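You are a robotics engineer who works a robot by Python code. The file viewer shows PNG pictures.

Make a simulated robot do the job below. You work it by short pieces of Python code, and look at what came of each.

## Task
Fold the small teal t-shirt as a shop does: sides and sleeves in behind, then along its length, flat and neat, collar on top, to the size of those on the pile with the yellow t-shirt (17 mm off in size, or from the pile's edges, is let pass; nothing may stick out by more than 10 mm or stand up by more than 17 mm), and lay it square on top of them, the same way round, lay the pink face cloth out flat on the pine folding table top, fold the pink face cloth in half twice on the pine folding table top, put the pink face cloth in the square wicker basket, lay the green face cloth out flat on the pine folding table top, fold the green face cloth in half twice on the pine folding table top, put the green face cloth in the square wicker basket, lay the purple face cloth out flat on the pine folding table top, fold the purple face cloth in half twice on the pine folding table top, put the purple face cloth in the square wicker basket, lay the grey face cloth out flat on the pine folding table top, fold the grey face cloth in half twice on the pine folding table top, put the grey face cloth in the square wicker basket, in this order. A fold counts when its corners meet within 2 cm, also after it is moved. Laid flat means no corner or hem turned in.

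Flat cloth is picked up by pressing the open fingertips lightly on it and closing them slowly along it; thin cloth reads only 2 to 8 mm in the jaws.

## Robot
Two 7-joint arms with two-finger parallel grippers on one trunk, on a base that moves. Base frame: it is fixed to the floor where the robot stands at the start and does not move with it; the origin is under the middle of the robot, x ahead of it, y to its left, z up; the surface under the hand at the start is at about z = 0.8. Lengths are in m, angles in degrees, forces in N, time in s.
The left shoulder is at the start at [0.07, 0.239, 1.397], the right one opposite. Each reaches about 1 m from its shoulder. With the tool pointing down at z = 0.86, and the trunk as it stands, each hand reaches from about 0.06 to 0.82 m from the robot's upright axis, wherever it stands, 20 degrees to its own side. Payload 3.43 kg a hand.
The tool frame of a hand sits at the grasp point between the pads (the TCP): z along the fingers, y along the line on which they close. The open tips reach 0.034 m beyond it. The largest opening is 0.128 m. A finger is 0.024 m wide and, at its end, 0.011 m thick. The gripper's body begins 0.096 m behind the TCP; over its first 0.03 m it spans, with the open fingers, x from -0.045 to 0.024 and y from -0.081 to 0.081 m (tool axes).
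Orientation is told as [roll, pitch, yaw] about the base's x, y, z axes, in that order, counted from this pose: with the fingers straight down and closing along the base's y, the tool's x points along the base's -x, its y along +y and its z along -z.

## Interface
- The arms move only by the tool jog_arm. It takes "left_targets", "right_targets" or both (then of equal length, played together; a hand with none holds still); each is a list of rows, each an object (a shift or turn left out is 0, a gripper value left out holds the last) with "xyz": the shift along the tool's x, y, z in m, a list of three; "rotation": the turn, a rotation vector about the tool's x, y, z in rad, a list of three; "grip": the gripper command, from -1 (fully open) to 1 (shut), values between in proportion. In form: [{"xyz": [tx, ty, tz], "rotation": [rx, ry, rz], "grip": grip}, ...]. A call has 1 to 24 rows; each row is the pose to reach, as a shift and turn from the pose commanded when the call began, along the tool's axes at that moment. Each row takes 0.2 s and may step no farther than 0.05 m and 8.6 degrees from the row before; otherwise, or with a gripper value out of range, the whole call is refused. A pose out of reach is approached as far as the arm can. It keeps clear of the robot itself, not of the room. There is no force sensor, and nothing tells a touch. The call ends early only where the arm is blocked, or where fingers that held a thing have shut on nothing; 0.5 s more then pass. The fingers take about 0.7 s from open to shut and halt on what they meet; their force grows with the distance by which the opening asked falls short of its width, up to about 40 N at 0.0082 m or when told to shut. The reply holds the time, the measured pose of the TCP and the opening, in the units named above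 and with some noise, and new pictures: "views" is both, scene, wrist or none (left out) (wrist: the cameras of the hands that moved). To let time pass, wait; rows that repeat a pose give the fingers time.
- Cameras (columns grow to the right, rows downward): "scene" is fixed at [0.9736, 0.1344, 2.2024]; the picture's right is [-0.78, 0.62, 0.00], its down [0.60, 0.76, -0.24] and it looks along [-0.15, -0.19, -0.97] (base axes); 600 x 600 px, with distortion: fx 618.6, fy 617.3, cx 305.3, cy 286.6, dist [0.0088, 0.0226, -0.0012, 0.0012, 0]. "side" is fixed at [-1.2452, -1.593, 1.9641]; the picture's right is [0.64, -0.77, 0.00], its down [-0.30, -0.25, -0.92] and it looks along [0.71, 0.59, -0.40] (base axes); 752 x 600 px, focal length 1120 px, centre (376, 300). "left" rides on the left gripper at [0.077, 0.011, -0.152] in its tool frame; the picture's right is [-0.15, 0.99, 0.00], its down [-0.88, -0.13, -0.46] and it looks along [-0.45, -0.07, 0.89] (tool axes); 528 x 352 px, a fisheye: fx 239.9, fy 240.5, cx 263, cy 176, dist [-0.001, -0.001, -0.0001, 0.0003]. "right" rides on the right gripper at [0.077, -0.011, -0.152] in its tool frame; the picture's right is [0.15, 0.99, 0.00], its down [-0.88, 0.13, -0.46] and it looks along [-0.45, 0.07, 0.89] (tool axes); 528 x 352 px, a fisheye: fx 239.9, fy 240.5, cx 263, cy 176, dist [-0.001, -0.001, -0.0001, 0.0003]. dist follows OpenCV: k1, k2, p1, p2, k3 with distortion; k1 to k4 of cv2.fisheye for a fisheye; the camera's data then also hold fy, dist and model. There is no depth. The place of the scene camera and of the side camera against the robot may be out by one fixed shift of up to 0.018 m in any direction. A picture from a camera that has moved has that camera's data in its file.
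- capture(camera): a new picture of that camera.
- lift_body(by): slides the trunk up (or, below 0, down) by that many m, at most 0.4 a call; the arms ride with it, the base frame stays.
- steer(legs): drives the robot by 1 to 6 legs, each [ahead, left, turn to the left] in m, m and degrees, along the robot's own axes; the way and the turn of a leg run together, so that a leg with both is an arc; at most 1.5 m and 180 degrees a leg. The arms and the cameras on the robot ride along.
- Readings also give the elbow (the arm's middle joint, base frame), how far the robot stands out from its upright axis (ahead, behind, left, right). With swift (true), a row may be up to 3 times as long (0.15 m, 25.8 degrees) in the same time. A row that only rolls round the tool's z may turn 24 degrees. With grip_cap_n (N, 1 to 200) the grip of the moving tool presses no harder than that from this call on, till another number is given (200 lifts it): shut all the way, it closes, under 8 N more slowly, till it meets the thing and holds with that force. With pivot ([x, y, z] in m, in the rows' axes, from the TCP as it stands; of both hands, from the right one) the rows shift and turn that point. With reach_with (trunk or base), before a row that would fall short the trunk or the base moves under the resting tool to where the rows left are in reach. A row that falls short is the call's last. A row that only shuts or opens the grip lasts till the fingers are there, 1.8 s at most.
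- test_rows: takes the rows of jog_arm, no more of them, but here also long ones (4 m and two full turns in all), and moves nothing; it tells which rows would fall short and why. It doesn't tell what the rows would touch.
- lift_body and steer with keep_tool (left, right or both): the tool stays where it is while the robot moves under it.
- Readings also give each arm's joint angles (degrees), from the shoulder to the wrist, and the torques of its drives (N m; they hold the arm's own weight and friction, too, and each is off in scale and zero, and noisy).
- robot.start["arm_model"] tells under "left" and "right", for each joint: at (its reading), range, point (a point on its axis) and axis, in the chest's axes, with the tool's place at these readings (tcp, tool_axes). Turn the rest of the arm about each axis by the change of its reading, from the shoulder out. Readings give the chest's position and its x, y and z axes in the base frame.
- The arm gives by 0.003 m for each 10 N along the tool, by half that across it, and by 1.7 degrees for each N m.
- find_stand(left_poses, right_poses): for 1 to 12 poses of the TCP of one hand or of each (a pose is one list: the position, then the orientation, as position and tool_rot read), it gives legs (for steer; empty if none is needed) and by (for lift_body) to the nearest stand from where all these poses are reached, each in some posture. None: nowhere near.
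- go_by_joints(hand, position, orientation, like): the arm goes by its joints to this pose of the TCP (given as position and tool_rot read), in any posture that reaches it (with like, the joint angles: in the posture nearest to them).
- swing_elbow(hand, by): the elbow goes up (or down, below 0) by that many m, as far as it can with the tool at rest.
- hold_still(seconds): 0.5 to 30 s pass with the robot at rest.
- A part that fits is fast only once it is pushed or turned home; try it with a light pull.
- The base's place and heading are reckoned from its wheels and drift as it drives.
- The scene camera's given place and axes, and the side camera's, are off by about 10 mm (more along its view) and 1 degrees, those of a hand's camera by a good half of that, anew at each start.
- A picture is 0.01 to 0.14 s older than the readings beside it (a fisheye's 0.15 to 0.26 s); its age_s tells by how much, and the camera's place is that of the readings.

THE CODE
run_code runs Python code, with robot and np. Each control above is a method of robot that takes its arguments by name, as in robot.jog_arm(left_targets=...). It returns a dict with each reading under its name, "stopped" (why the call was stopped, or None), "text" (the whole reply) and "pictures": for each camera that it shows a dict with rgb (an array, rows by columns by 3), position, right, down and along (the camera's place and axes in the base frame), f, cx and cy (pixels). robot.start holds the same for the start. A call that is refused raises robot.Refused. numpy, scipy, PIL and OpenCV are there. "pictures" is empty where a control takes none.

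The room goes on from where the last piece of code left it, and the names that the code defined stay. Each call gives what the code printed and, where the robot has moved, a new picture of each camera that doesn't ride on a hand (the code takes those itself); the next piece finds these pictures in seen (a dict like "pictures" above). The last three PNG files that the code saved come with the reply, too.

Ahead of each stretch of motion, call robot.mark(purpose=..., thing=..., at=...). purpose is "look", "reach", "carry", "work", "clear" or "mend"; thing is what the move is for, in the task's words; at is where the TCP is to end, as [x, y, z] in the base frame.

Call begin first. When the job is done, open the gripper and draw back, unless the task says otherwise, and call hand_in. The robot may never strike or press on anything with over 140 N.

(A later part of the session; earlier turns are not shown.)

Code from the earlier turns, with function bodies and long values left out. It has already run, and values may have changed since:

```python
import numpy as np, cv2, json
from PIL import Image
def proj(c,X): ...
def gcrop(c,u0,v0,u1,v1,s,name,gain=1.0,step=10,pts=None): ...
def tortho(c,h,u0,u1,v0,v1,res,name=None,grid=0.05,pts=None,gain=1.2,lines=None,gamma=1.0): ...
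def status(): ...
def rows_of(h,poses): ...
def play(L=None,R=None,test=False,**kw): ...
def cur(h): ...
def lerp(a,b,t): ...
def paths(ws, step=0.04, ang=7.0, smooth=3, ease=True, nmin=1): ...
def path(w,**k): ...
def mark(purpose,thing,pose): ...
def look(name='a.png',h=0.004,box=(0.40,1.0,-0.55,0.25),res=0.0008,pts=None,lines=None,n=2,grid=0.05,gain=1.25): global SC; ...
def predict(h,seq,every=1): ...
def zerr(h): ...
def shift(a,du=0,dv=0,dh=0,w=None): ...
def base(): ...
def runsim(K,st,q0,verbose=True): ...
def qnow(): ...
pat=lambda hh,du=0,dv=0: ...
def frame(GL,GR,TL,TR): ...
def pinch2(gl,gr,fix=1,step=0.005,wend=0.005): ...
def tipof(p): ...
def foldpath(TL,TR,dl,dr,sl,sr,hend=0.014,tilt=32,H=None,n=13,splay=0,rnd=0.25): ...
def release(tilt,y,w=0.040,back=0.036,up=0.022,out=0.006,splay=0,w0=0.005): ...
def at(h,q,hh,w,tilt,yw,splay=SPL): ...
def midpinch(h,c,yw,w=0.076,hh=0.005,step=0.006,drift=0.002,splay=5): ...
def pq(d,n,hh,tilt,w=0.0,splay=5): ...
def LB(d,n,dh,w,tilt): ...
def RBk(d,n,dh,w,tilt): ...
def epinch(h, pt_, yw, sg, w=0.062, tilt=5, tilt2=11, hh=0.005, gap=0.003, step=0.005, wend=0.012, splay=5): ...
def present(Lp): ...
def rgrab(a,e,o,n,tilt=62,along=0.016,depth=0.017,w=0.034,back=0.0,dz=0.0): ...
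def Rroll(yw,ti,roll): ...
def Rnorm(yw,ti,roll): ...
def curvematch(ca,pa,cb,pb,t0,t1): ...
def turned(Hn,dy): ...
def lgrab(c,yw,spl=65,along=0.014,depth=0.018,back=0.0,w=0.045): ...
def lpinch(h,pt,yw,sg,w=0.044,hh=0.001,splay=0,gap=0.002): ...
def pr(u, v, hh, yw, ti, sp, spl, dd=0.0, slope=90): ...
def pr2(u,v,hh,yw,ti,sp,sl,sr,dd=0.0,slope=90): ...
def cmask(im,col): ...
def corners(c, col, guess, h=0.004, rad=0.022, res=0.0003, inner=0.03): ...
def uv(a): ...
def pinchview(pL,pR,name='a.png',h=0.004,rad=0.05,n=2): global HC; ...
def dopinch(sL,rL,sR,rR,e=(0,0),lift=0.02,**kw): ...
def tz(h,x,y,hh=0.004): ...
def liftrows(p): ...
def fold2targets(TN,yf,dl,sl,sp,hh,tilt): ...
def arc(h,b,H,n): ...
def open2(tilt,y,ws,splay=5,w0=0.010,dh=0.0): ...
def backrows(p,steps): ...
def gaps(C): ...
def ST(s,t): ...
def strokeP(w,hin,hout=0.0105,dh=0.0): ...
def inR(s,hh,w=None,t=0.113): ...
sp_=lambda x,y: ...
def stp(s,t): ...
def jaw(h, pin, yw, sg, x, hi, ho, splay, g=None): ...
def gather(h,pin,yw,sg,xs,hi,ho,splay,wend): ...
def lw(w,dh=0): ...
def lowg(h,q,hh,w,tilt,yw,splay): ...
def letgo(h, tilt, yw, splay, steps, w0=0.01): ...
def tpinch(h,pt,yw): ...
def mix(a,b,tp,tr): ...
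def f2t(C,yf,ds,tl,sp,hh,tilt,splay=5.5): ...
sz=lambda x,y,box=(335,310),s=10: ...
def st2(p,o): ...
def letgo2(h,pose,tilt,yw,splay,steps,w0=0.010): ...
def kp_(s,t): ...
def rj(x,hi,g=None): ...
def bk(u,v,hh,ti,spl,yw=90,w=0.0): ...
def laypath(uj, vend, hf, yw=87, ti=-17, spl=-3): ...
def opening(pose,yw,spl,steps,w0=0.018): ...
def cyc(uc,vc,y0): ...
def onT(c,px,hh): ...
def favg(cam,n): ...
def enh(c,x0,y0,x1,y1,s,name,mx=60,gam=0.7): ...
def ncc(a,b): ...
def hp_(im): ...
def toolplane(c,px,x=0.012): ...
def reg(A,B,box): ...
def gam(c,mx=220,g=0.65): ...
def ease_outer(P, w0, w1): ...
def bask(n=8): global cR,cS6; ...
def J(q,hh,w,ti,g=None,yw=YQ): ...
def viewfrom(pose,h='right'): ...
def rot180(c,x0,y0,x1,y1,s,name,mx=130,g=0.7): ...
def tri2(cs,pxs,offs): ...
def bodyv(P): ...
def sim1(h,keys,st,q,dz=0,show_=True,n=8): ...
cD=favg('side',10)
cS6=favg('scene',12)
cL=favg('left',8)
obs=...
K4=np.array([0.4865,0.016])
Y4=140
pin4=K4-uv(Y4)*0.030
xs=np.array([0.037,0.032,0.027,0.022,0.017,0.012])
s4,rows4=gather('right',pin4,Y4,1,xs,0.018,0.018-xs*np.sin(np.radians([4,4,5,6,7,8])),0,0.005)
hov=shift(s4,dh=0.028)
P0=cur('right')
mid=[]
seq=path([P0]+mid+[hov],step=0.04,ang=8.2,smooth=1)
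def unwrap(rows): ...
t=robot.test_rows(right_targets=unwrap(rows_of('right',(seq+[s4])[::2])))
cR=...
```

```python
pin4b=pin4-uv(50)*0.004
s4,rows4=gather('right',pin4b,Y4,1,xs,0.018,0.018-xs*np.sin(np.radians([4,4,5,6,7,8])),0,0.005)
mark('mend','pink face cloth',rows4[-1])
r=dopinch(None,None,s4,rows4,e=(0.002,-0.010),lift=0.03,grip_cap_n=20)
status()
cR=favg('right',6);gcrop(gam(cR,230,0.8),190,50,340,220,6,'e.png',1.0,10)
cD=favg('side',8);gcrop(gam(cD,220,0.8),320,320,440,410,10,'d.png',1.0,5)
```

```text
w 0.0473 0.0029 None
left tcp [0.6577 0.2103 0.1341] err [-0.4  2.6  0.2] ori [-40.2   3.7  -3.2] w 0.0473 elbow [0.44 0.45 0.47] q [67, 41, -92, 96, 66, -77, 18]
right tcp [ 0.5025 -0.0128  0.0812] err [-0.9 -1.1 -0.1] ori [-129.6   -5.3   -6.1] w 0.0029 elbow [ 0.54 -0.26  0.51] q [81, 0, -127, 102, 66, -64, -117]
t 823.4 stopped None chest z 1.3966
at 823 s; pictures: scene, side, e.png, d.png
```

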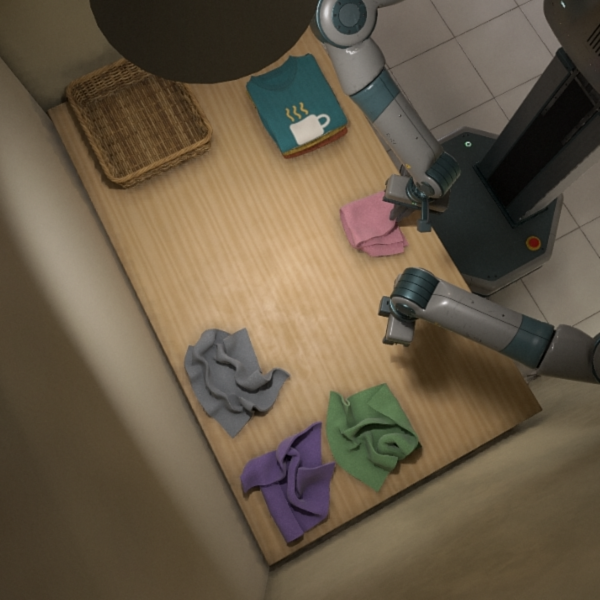

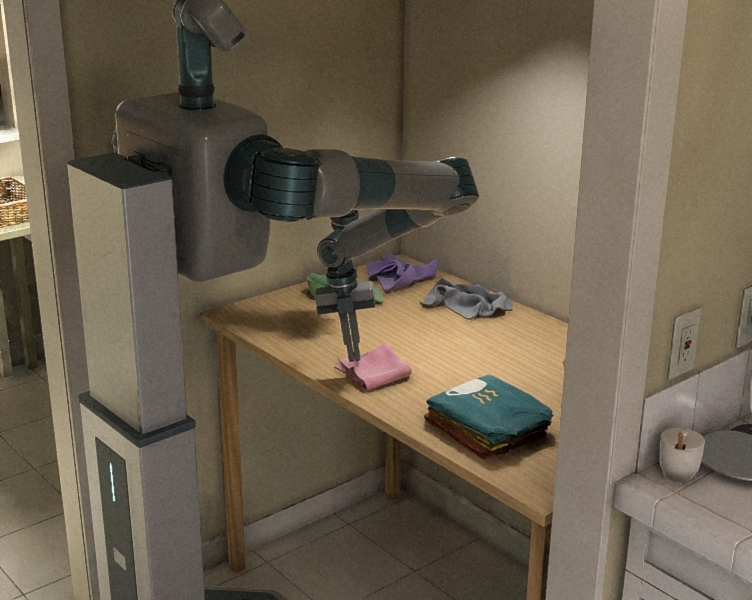

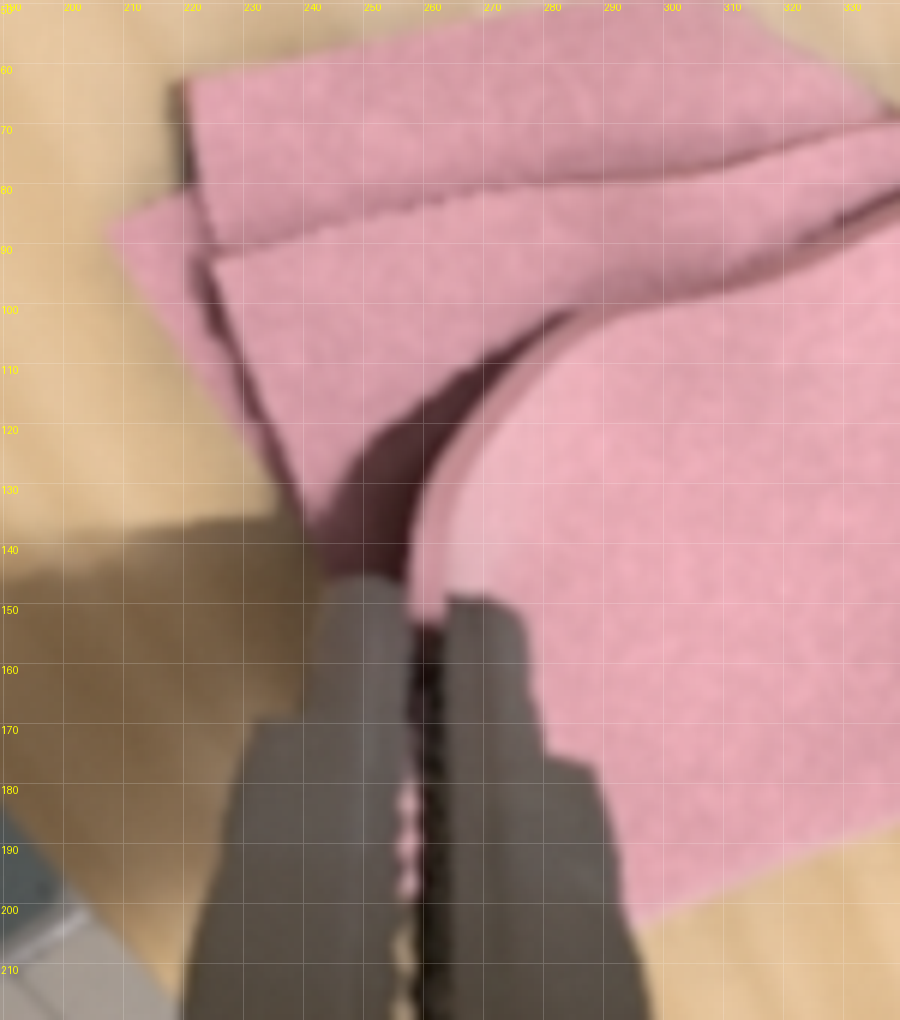

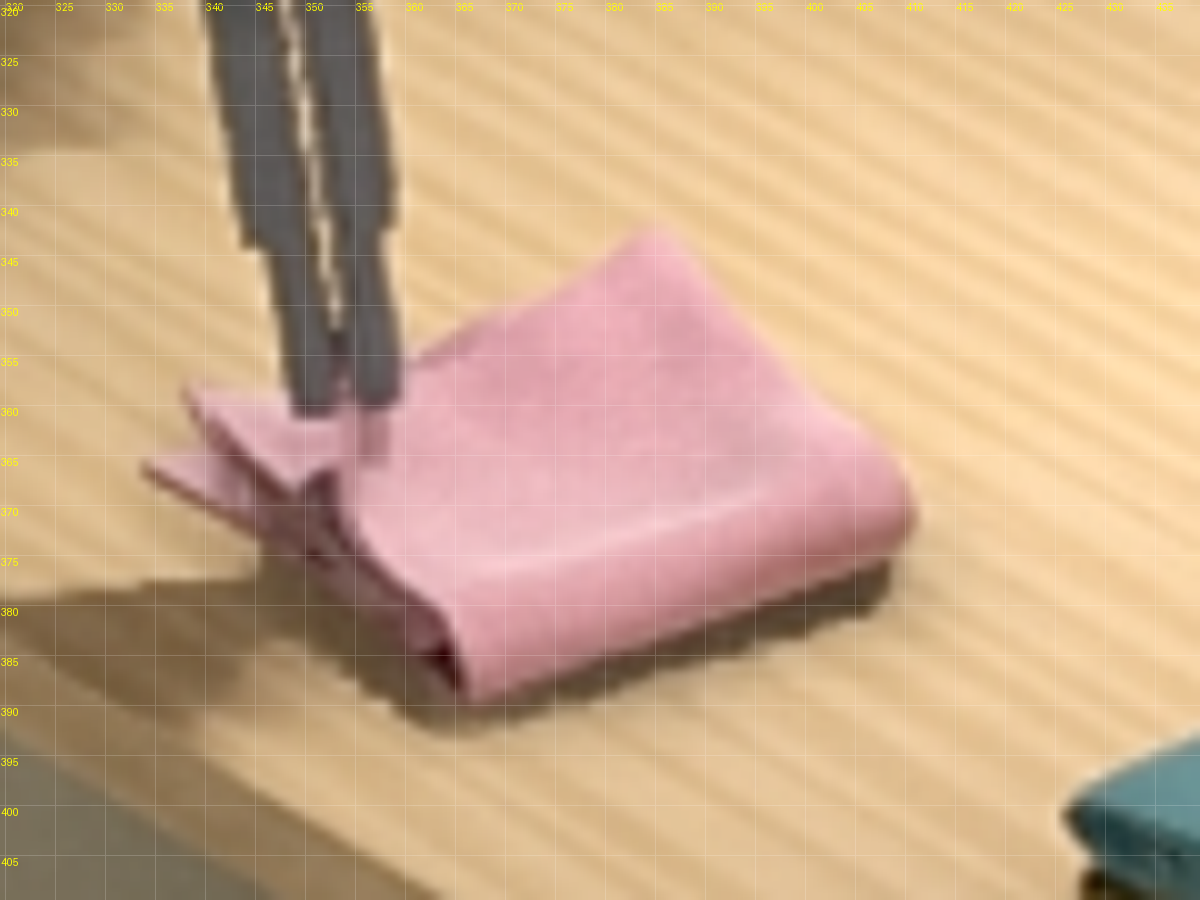

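```python
for nm,px,hh in [('k1',(206.5,88),0.004),('e1',(235,135),0.005),('k2',(221,62.5),0.012),('e2',(223,90),0.011)]: print(nm,onT(cR,px,hh).round(4))
P0=cur('right')
Rk=[P0,at('right',(0.512,-0.045),0.085,0,-5,105,0),at('right',(0.518,-0.095),0.112,0,0,60,5),at('right',(0.515,-0.135),0.105,0,0,20,8),at('right',(0.512,-0.152),0.085,0,0,-5,10)]
L0=cur('left');Lh=at('left',(0.515,0.045),0.05,0.044,3,-15,0)
Lk=[L0,lerp(L0,Lh,0.15),lerp(L0,Lh,0.4),shift(lerp(L0,Lh,0.8),dh=0.01),Lh]
Ls,Rs=paths([Lk,Rk],step=0.03,ang=8);print(len(Ls))
predict('left',Ls);predict('right',Rs)
runsim([(str(i),(Ls[i],Rs[i])) for i in range(0,len(Ls),5)]+[('end',(Ls[-1],Rs[-1]))],base(),qnow())
mark('mend','pink face cloth',Rs[-1])
r=play(Ls,Rs);status()
cL=favg('left',8);Image.fromarray(gam(cL,255,0.8)['rgb']).resize((1056,704),Image.BICUBIC).save('l.png')
look('a.png',h=0.008,box=(0.42,0.70,-0.22,0.14),res=0.0004,n=6,grid=0.02)
cD=favg('side',8);gcrop(gam(cD,220,0.8),310,310,450,410,8,'d.png',1.0,5)
```

```text
k1 [0.5003 0.0487 0.004 ]
e1 [ 0.4972 -0.0024  0.005 ]
k2 [0.5235 0.0606 0.012 ]
e2 [0.5119 0.0396 0.011 ]
20
left elbow v range 0.37 0.44 h min 0.43 end [0.47 0.37 0.43] q [65, 28, -105, 111, 56, -74, -15] res 0.0002
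right elbow v range -0.52 -0.27 h min 0.46 end [ 0.46 -0.52  0.46] q [69, 36, -106, 116, 61, -63, 2] res 0.0001
0      | l el [0.44 0.44 0.46] q [67, 40, -92, 94, 66, -77, 16]  | r el [ 0.55 -0.27  0.51] q [80, 1, -126, 101, 67, -64, -115]  gap 0.153
5      | l el [0.44 0.44 0.46] q [67, 39, -94, 99, 64, -76, 11]  | r el [ 0.55 -0.33  0.52] q [81, 10, -119, 105, 73, -67, -86]  gap 0.129
10     | l el [0.44 0.42 0.45] q [66, 37, -97, 104, 62, -75, 4]  | r el [ 0.53 -0.41  0.51] q [79, 21, -113, 109, 75, -66, -58]  gap 0.146
15     | l el [0.46 0.4  0.44] q [66, 33, -101, 110, 58, -75, -7]  | r el [ 0.5  -0.48  0.49] q [75, 31, -109, 114, 69, -64, -24]  gap 0.145
end    | l el [0.47 0.37 0.43] q [65, 28, -105, 111, 56, -74, -15]  | r el [ 0.47 -0.52  0.46] q [69, 36, -106, 116, 61, -64, 3]  gap 0.138
left tcp [0.5128 0.0465 0.0843] err [-0.5  1.   0.3] ori [-105.    -0.7   -3.1] w 0.0441 elbow [0.47 0.37 0.42] q [65, 29, -105, 112, 55, -75, -14]
right tcp [ 0.5106 -0.1595  0.1181] err [-0.9 -1.6 -0.4] ori [84.8 10.1 -0.9] w 0.0029 elbow [ 0.46 -0.52  0.46] q [68, 37, -105, 118, 60, -64, 3]
t 828.7 stopped None chest z 1.3959
at 829 s; pictures: scene, side, l.png, a.png, d.png
```

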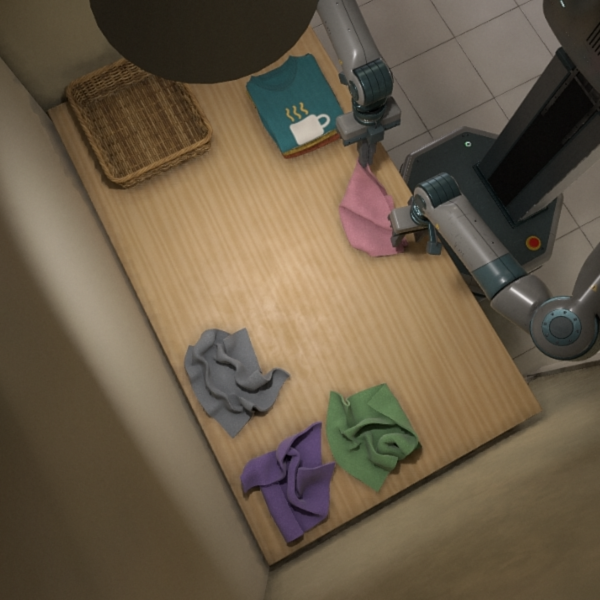

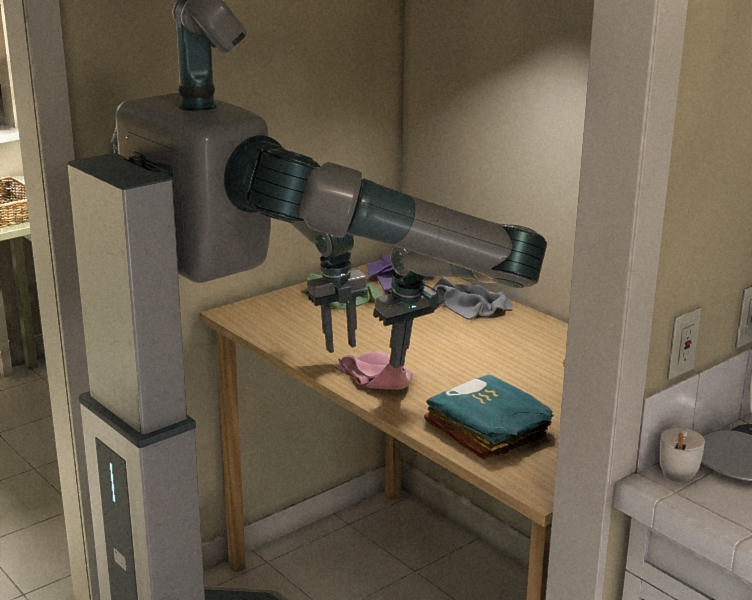

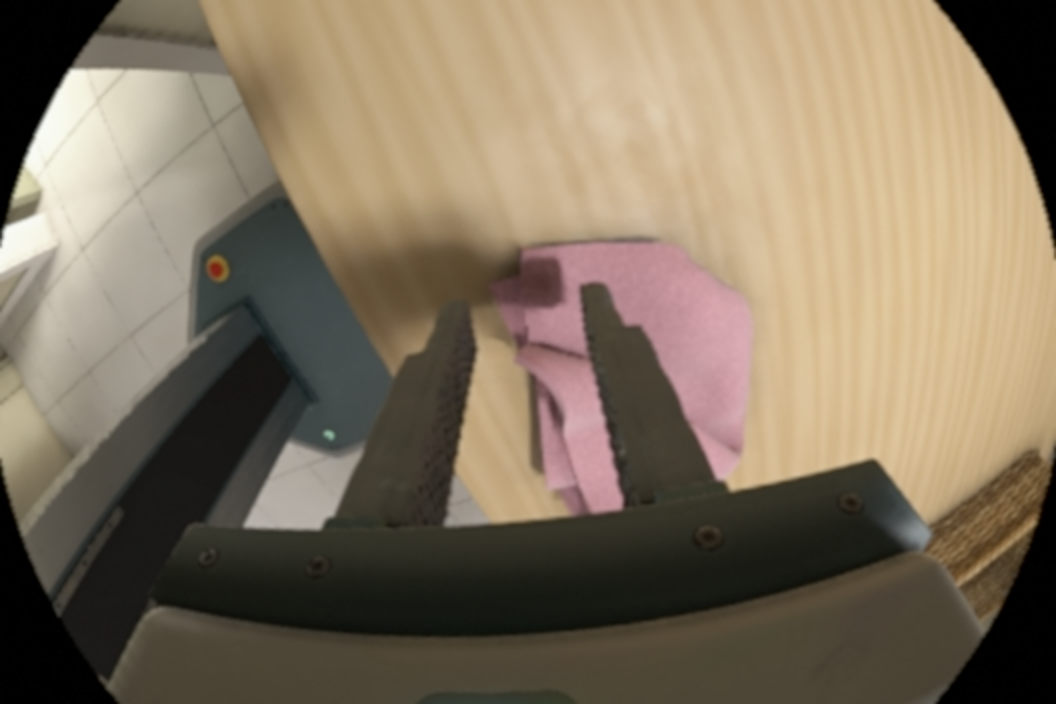

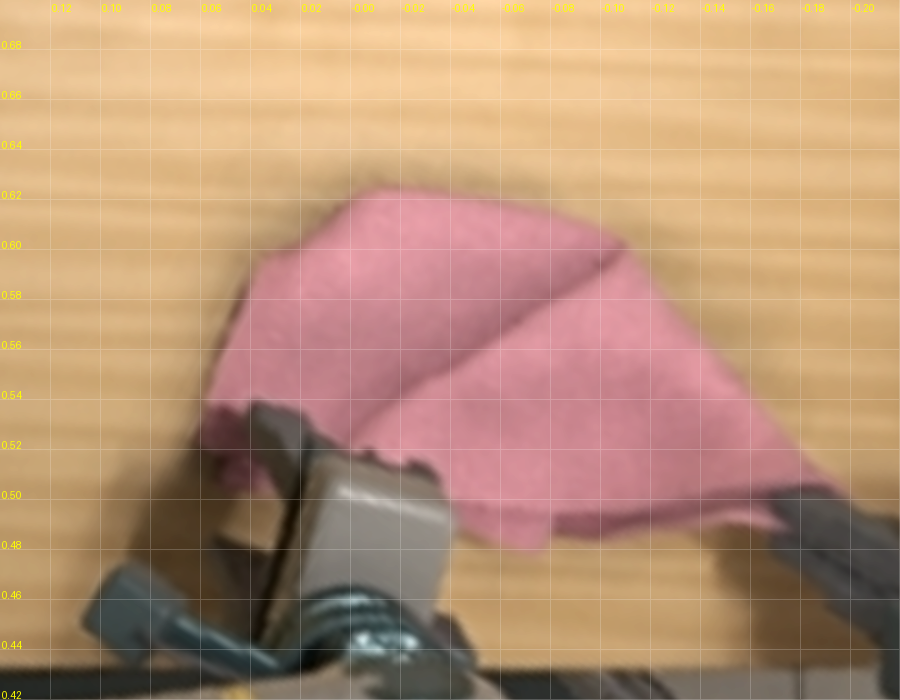

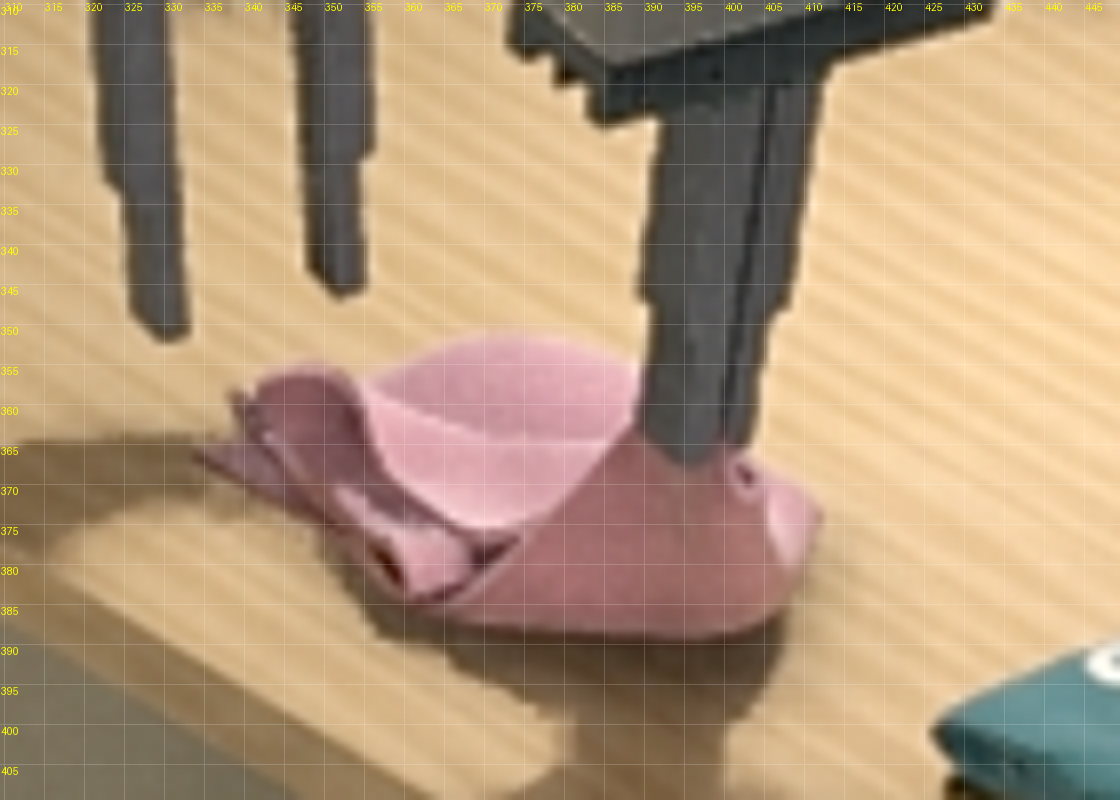

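```python
gcrop(gam(cL,200,0.7),230,110,310,200,11,'l.png',1.0,5)
tortho(gam(cL,200,0.7),0.006,0.47,0.57,-0.02,0.08,0.00012,'t.png',grid=0.01,gain=1.0)
```

```text
at 829 s; pictures: l.png, t.png
```

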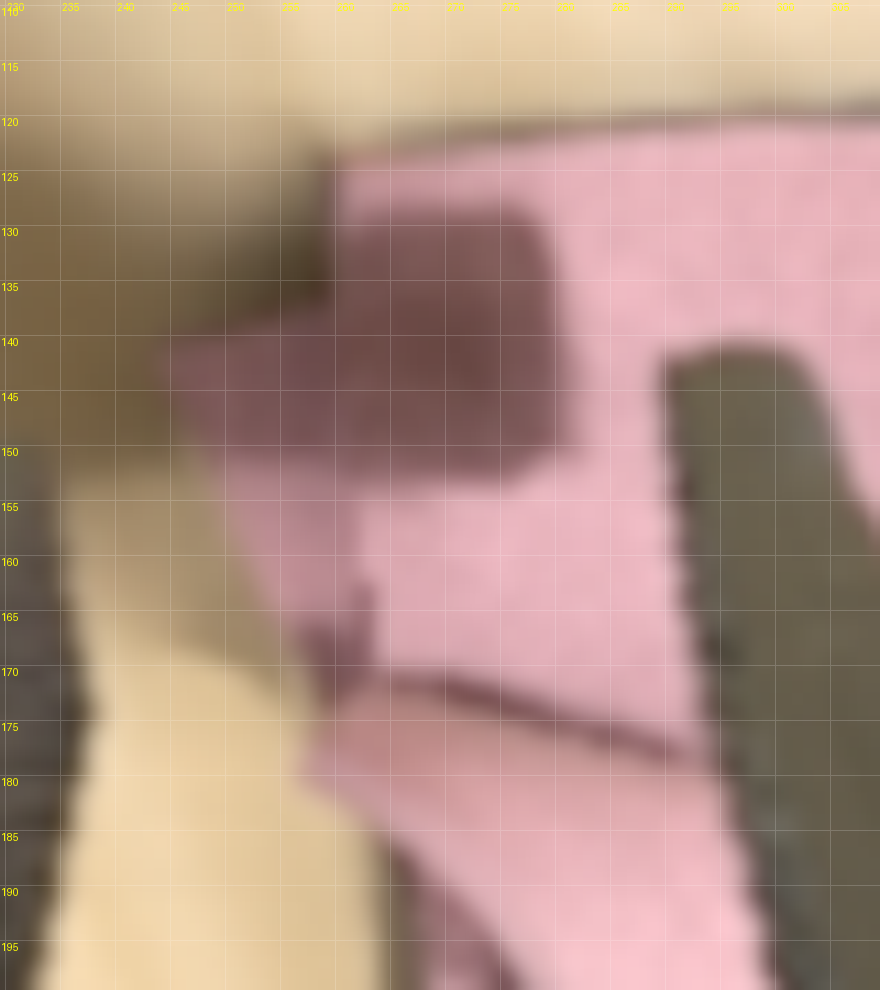

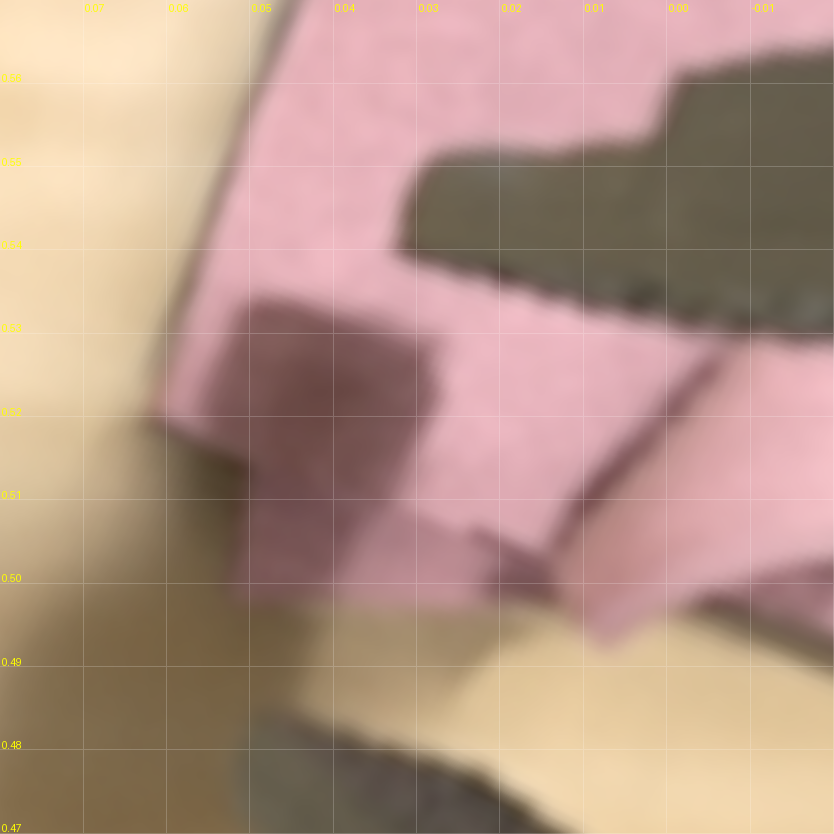

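```python
Y1=-20;c0=np.array([0.4975,0.042]);e=uv(Y1)
Jl=lambda xi,w,hi,ho:jaw('left',c0+e*xi,Y1,-1,w,hi,ho,0)
a=Jl(-0.002,0.008,0.030,0.0295);b=Jl(-0.002,0.008,0.0075,0.0068)
seq=path([cur('left'),a,b],step=0.016)+[Jl(0.005,0.008,0.0072,0.0065),Jl(0.012,0.008,0.0070,0.0062),Jl(0.013,0.009,0.0042,0.0028),
     Jl(0.019,0.015,0.0052,0.0028),Jl(0.026,0.022,0.0062,0.0028),Jl(0.032,0.028,0.0068,0.0028),Jl(0.034,0.030,0.0068,0.0028)]
mark('mend','pink face cloth',seq[-1])
r=play(seq,None);status();print(zerr('left'))
cL=favg('left',8);gcrop(gam(cL,200,0.7),215,100,325,210,9,'l.png',1.0,5)
cD=favg('side',8);gcrop(gam(cD,220,0.8),310,330,400,400,12,'d.png',1.0,5)
```

```text
left tcp [0.5106 0.0383 0.0394] err [-0.7  1.3  0.9] ori [-109.9   -2.6   -7.1] w 0.0296 elbow [0.46 0.36 0.4 ] q [61, 28, -108, 109, 46, -69, -16]
right tcp [ 0.5104 -0.1593  0.1183] err [-1.  -1.4 -0.2] ori [84.8 10.  -1. ] w 0.0029 elbow [ 0.46 -0.52  0.46] q [68, 37, -105, 118, 60, -64, 3]
t 831.4 stopped None chest z 1.3964
0.0009035775060780571
at 831 s; pictures: scene, side, l.png, d.png
```

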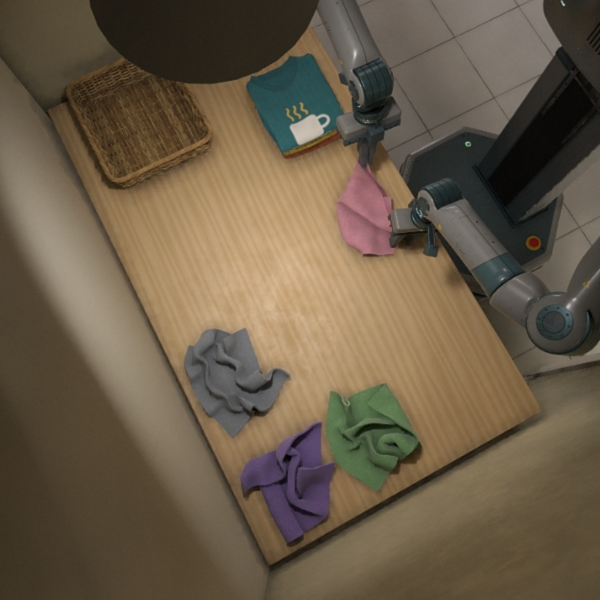

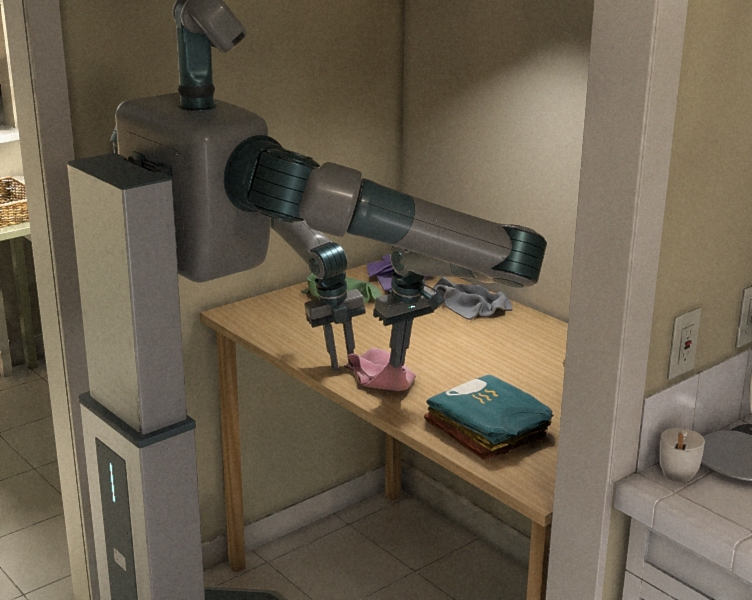

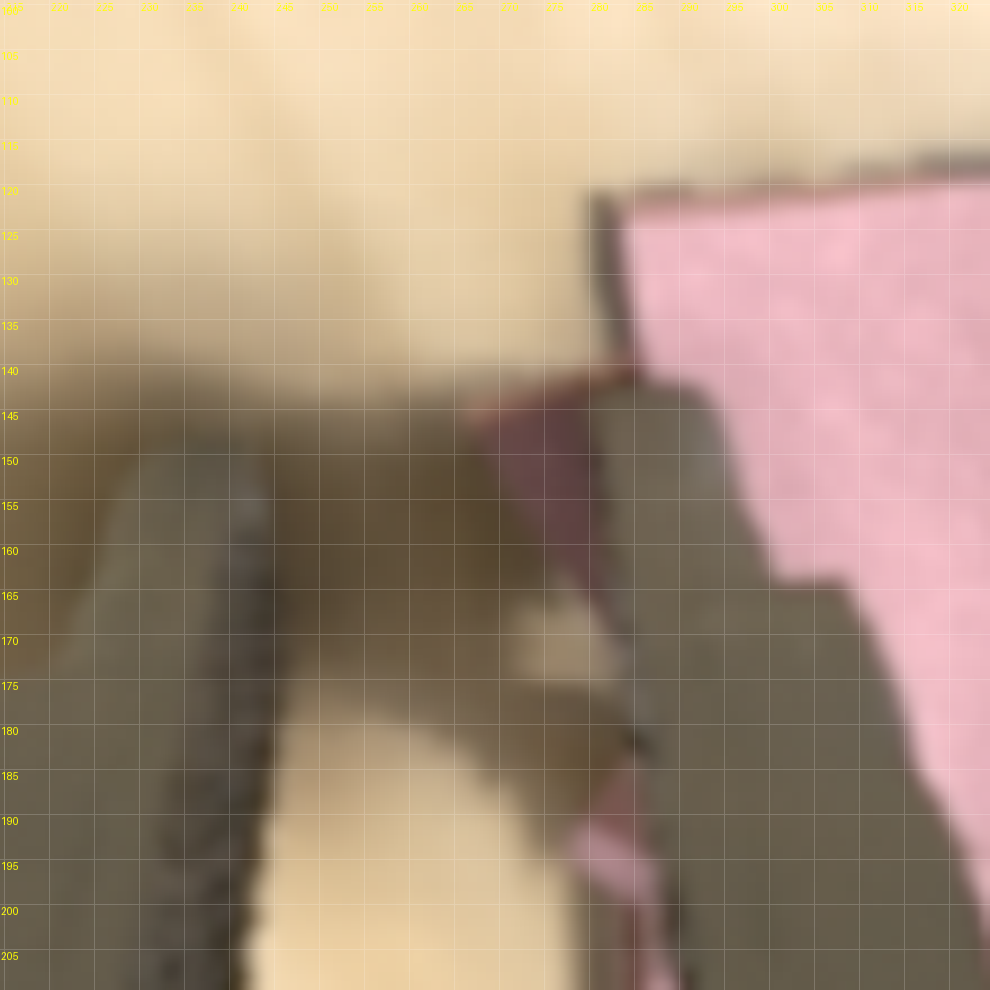

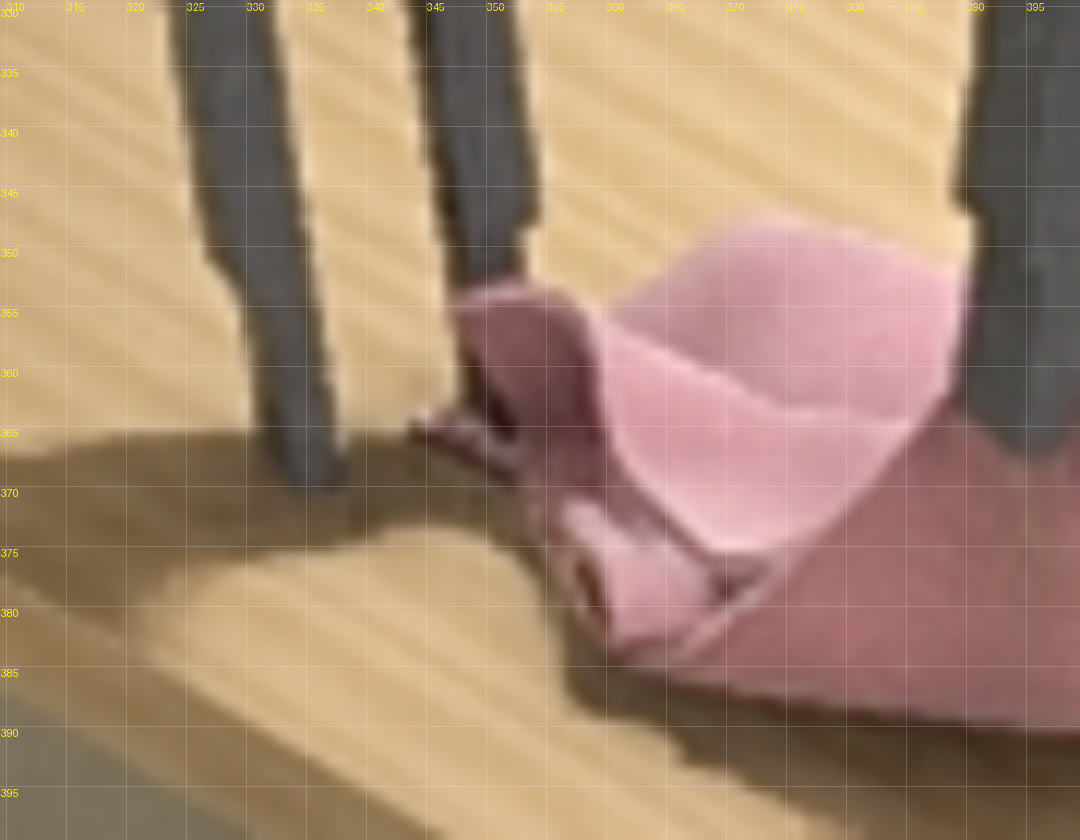

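```python
K2=onT(cL,(283.5,122.5),0.0105);K1p=onT(cL,(266,145.5),0.004);E=onT(cL,(322,120),0.011);E1=onT(cL,(285,141),0.004);print(K2,K1p,E,E1)
Y2=np.degrees(np.arctan2(*(E-K2)[1::-1]));lat=uv(Y2+90);print(Y2,(K1p-K2)[:2]@lat,(E1-K2)[:2]@lat)
pin2=K2[:2]+uv(Y2)*0.034-lat*0.001
xs=np.array([0.041,0.036,0.031,0.026,0.021,0.016,0.012])
s2,rows2=gather('left',pin2,Y2,-1,xs,0.0042,[0.0048,0.0044,0.004,0.0036,0.0032,0.003,0.003],0,0.005)
P0=cur('left')
seq=path([P0,shift(P0,dh=0.018),shift(s2,dh=0.018),s2],step=0.014)+rows2+[shift(rows2[-1],dh=0.004),shift(rows2[-1],0.004,0,0.018),shift(rows2[-1],0.014,0,0.036)]
mark('mend','pink face cloth',seq[-1])
r=play(seq,None,grip_cap_n=20);status()
cL=favg('left',6);gcrop(gam(cL,200,0.7),200,90,340,220,7,'l.png',1.0,10)
cD=favg('side',8);gcrop(gam(cD,220,0.8),310,320,410,400,11,'d.png',1.0,5)
```

```text
[0.54181486 0.05611675 0.0105    ] [0.52109677 0.04418046 0.004     ] [0.57001664 0.04299568 0.011     ] [0.53635512 0.03957795 0.004     ]
-24.95052613082054 -0.019561938502038797 -0.017298393154520763
left tcp [0.5804 0.0444 0.0747] err [-0.5  1.1  0.9] ori [-114.9   -2.6   -5.3] w 0.0041 elbow [0.48 0.36 0.44] q [68, 27, -106, 102, 58, -67, -31]
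right tcp [ 0.5108 -0.1594  0.1182] err [-0.7 -1.6 -0.3] ori [84.8 10.2 -0.9] w 0.0029 elbow [ 0.46 -0.52  0.46] q [68, 37, -105, 118, 60, -64, 3]
t 835.6 stopped None chest z 1.3973
at 836 s; pictures: scene, side, l.png, d.png
```

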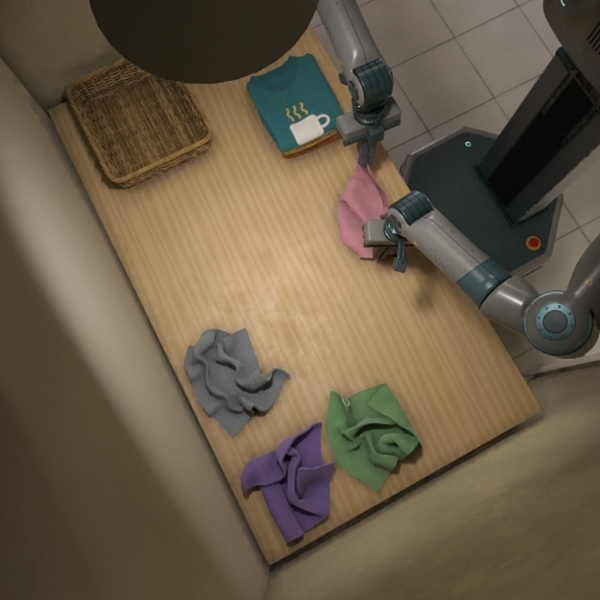

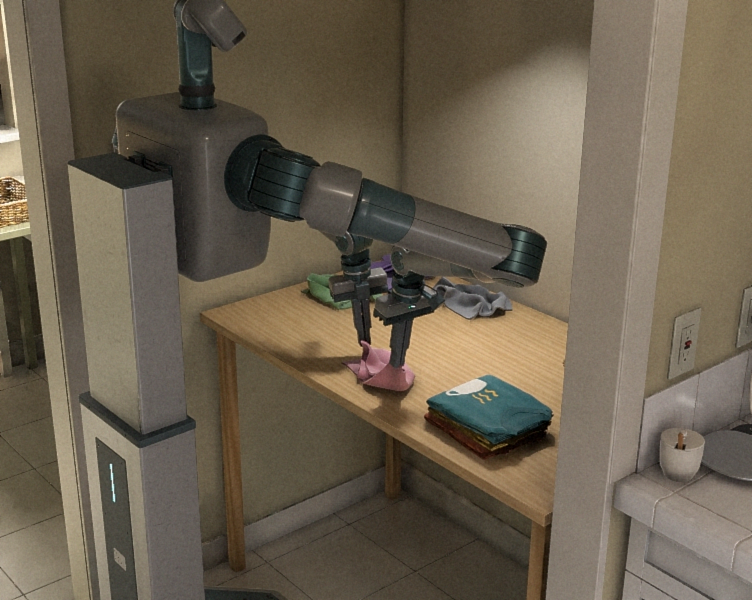

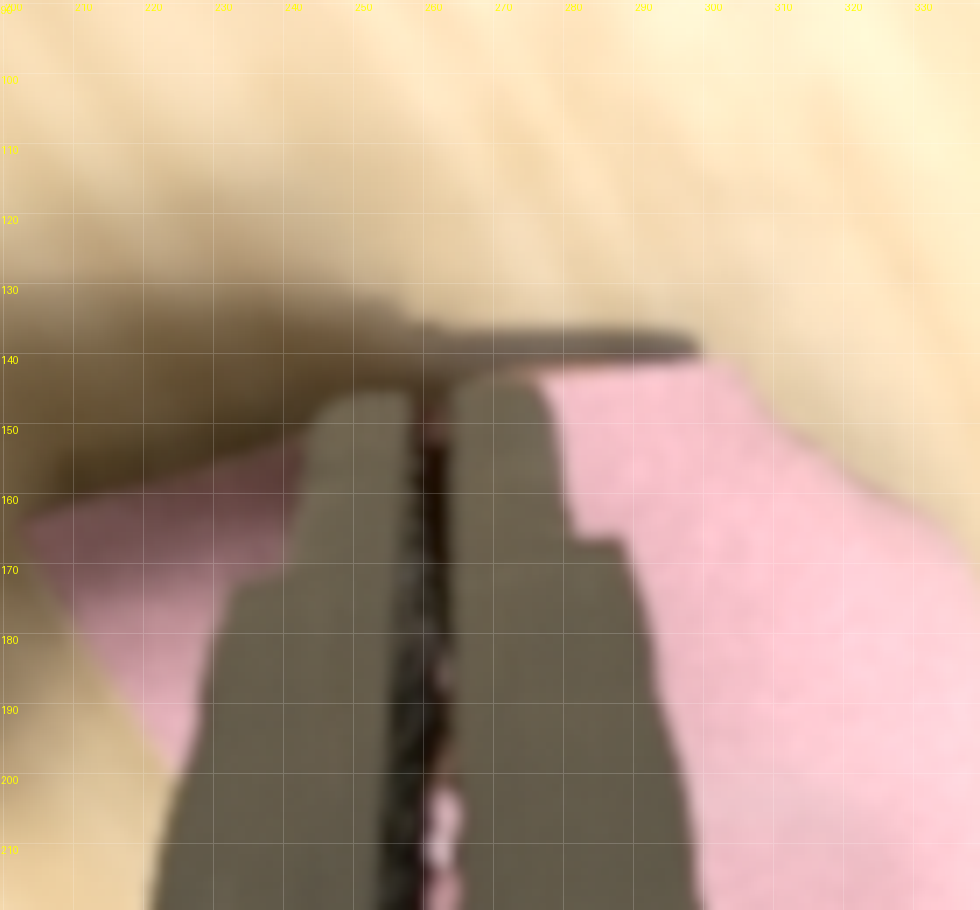

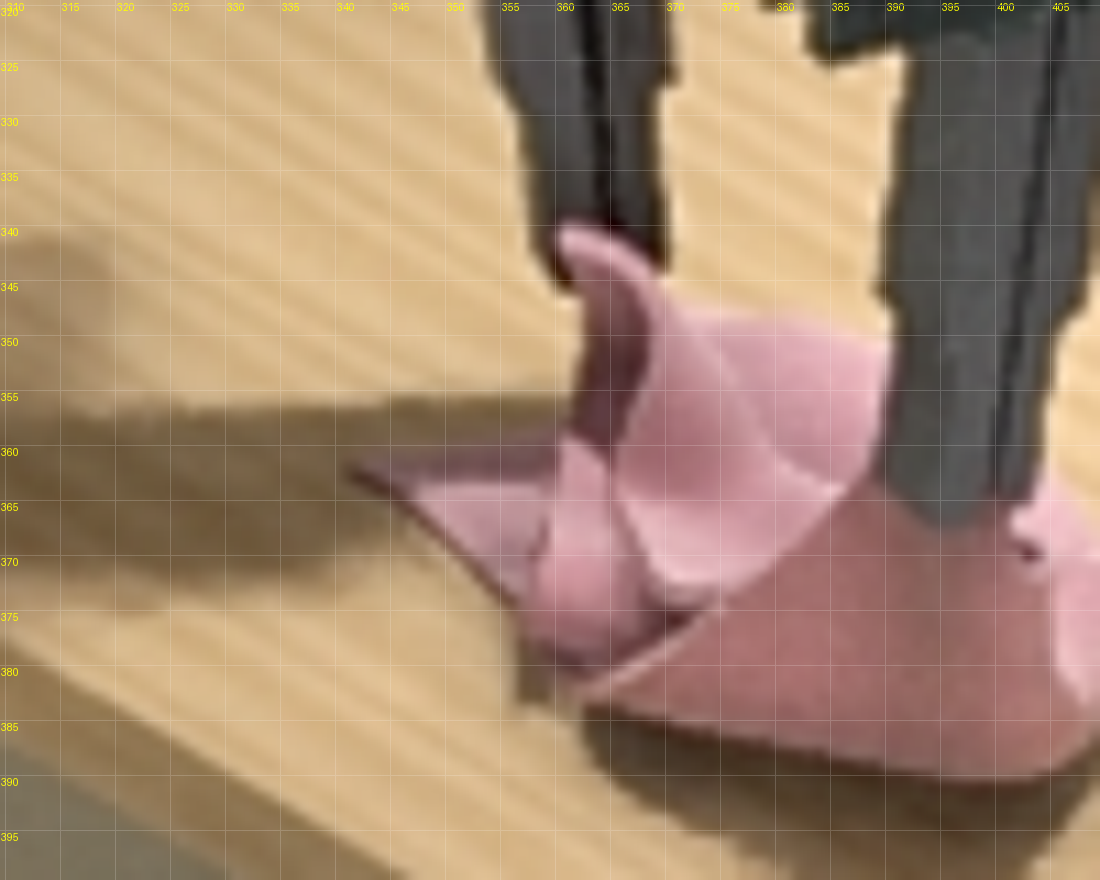

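```python
P0=cur('left')
end=at('left',(0.715,-0.012),0.016,0,-18,-20,0)
s1=path([P0,at('left',(0.615,0.036),0.085,0,0,-22,0),at('left',(0.675,0.008),0.07,0,-10,-20,0),end],step=0.028)
rel=letgo2('left',end,-18,-20,0,[(0,0.0,0.02,-17),(0.010,0.002,0.036,-12),(0.016,0.016,0.044,-8)],w0=0.005)
hov=at('left',(0.535,0.04),0.055,0.044,4,-12,0)
back=path([rel[-1],at('left',(0.70,0.01),0.08,0.044,-3,-18,0),at('left',(0.60,0.04),0.085,0.044,2,-14,0),hov],step=0.04)
seq=s1+rel+back;predict('left',seq)
mark('mend','pink face cloth',hov)
r=play(seq,None);status()
cL=favg('left',6);Image.fromarray(gam(cL,255,0.8)['rgb']).resize((1056,704),Image.BICUBIC).save('l.png')
look('a.png',h=0.008,box=(0.42,0.80,-0.22,0.14),res=0.0004,n=6,grid=0.02)
```

```text
left elbow v range 0.09 0.35 h min 0.42 end [0.49 0.35 0.46] q [71, 26, -112, 109, 58, -68, -10] res 0.0135
left tcp [ 0.7221 -0.0135  0.0536] err [189.5 -54.  -35.3] ori [-109.1    5.8   16.1] w 0.0038 elbow [0.5  0.08 0.42] q [65, -11, -98, 14, 88, -83, -83]
right tcp [ 0.5108 -0.16    0.118 ] err [-0.7 -2.1 -0.5] ori [84.8 10.2 -0.9] w 0.0029 elbow [ 0.46 -0.52  0.46] q [68, 37, -105, 118, 60, -64, 3]
t 838.3 stopped None chest z 1.3973
at 838 s; pictures: scene, side, l.png, a.png
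```

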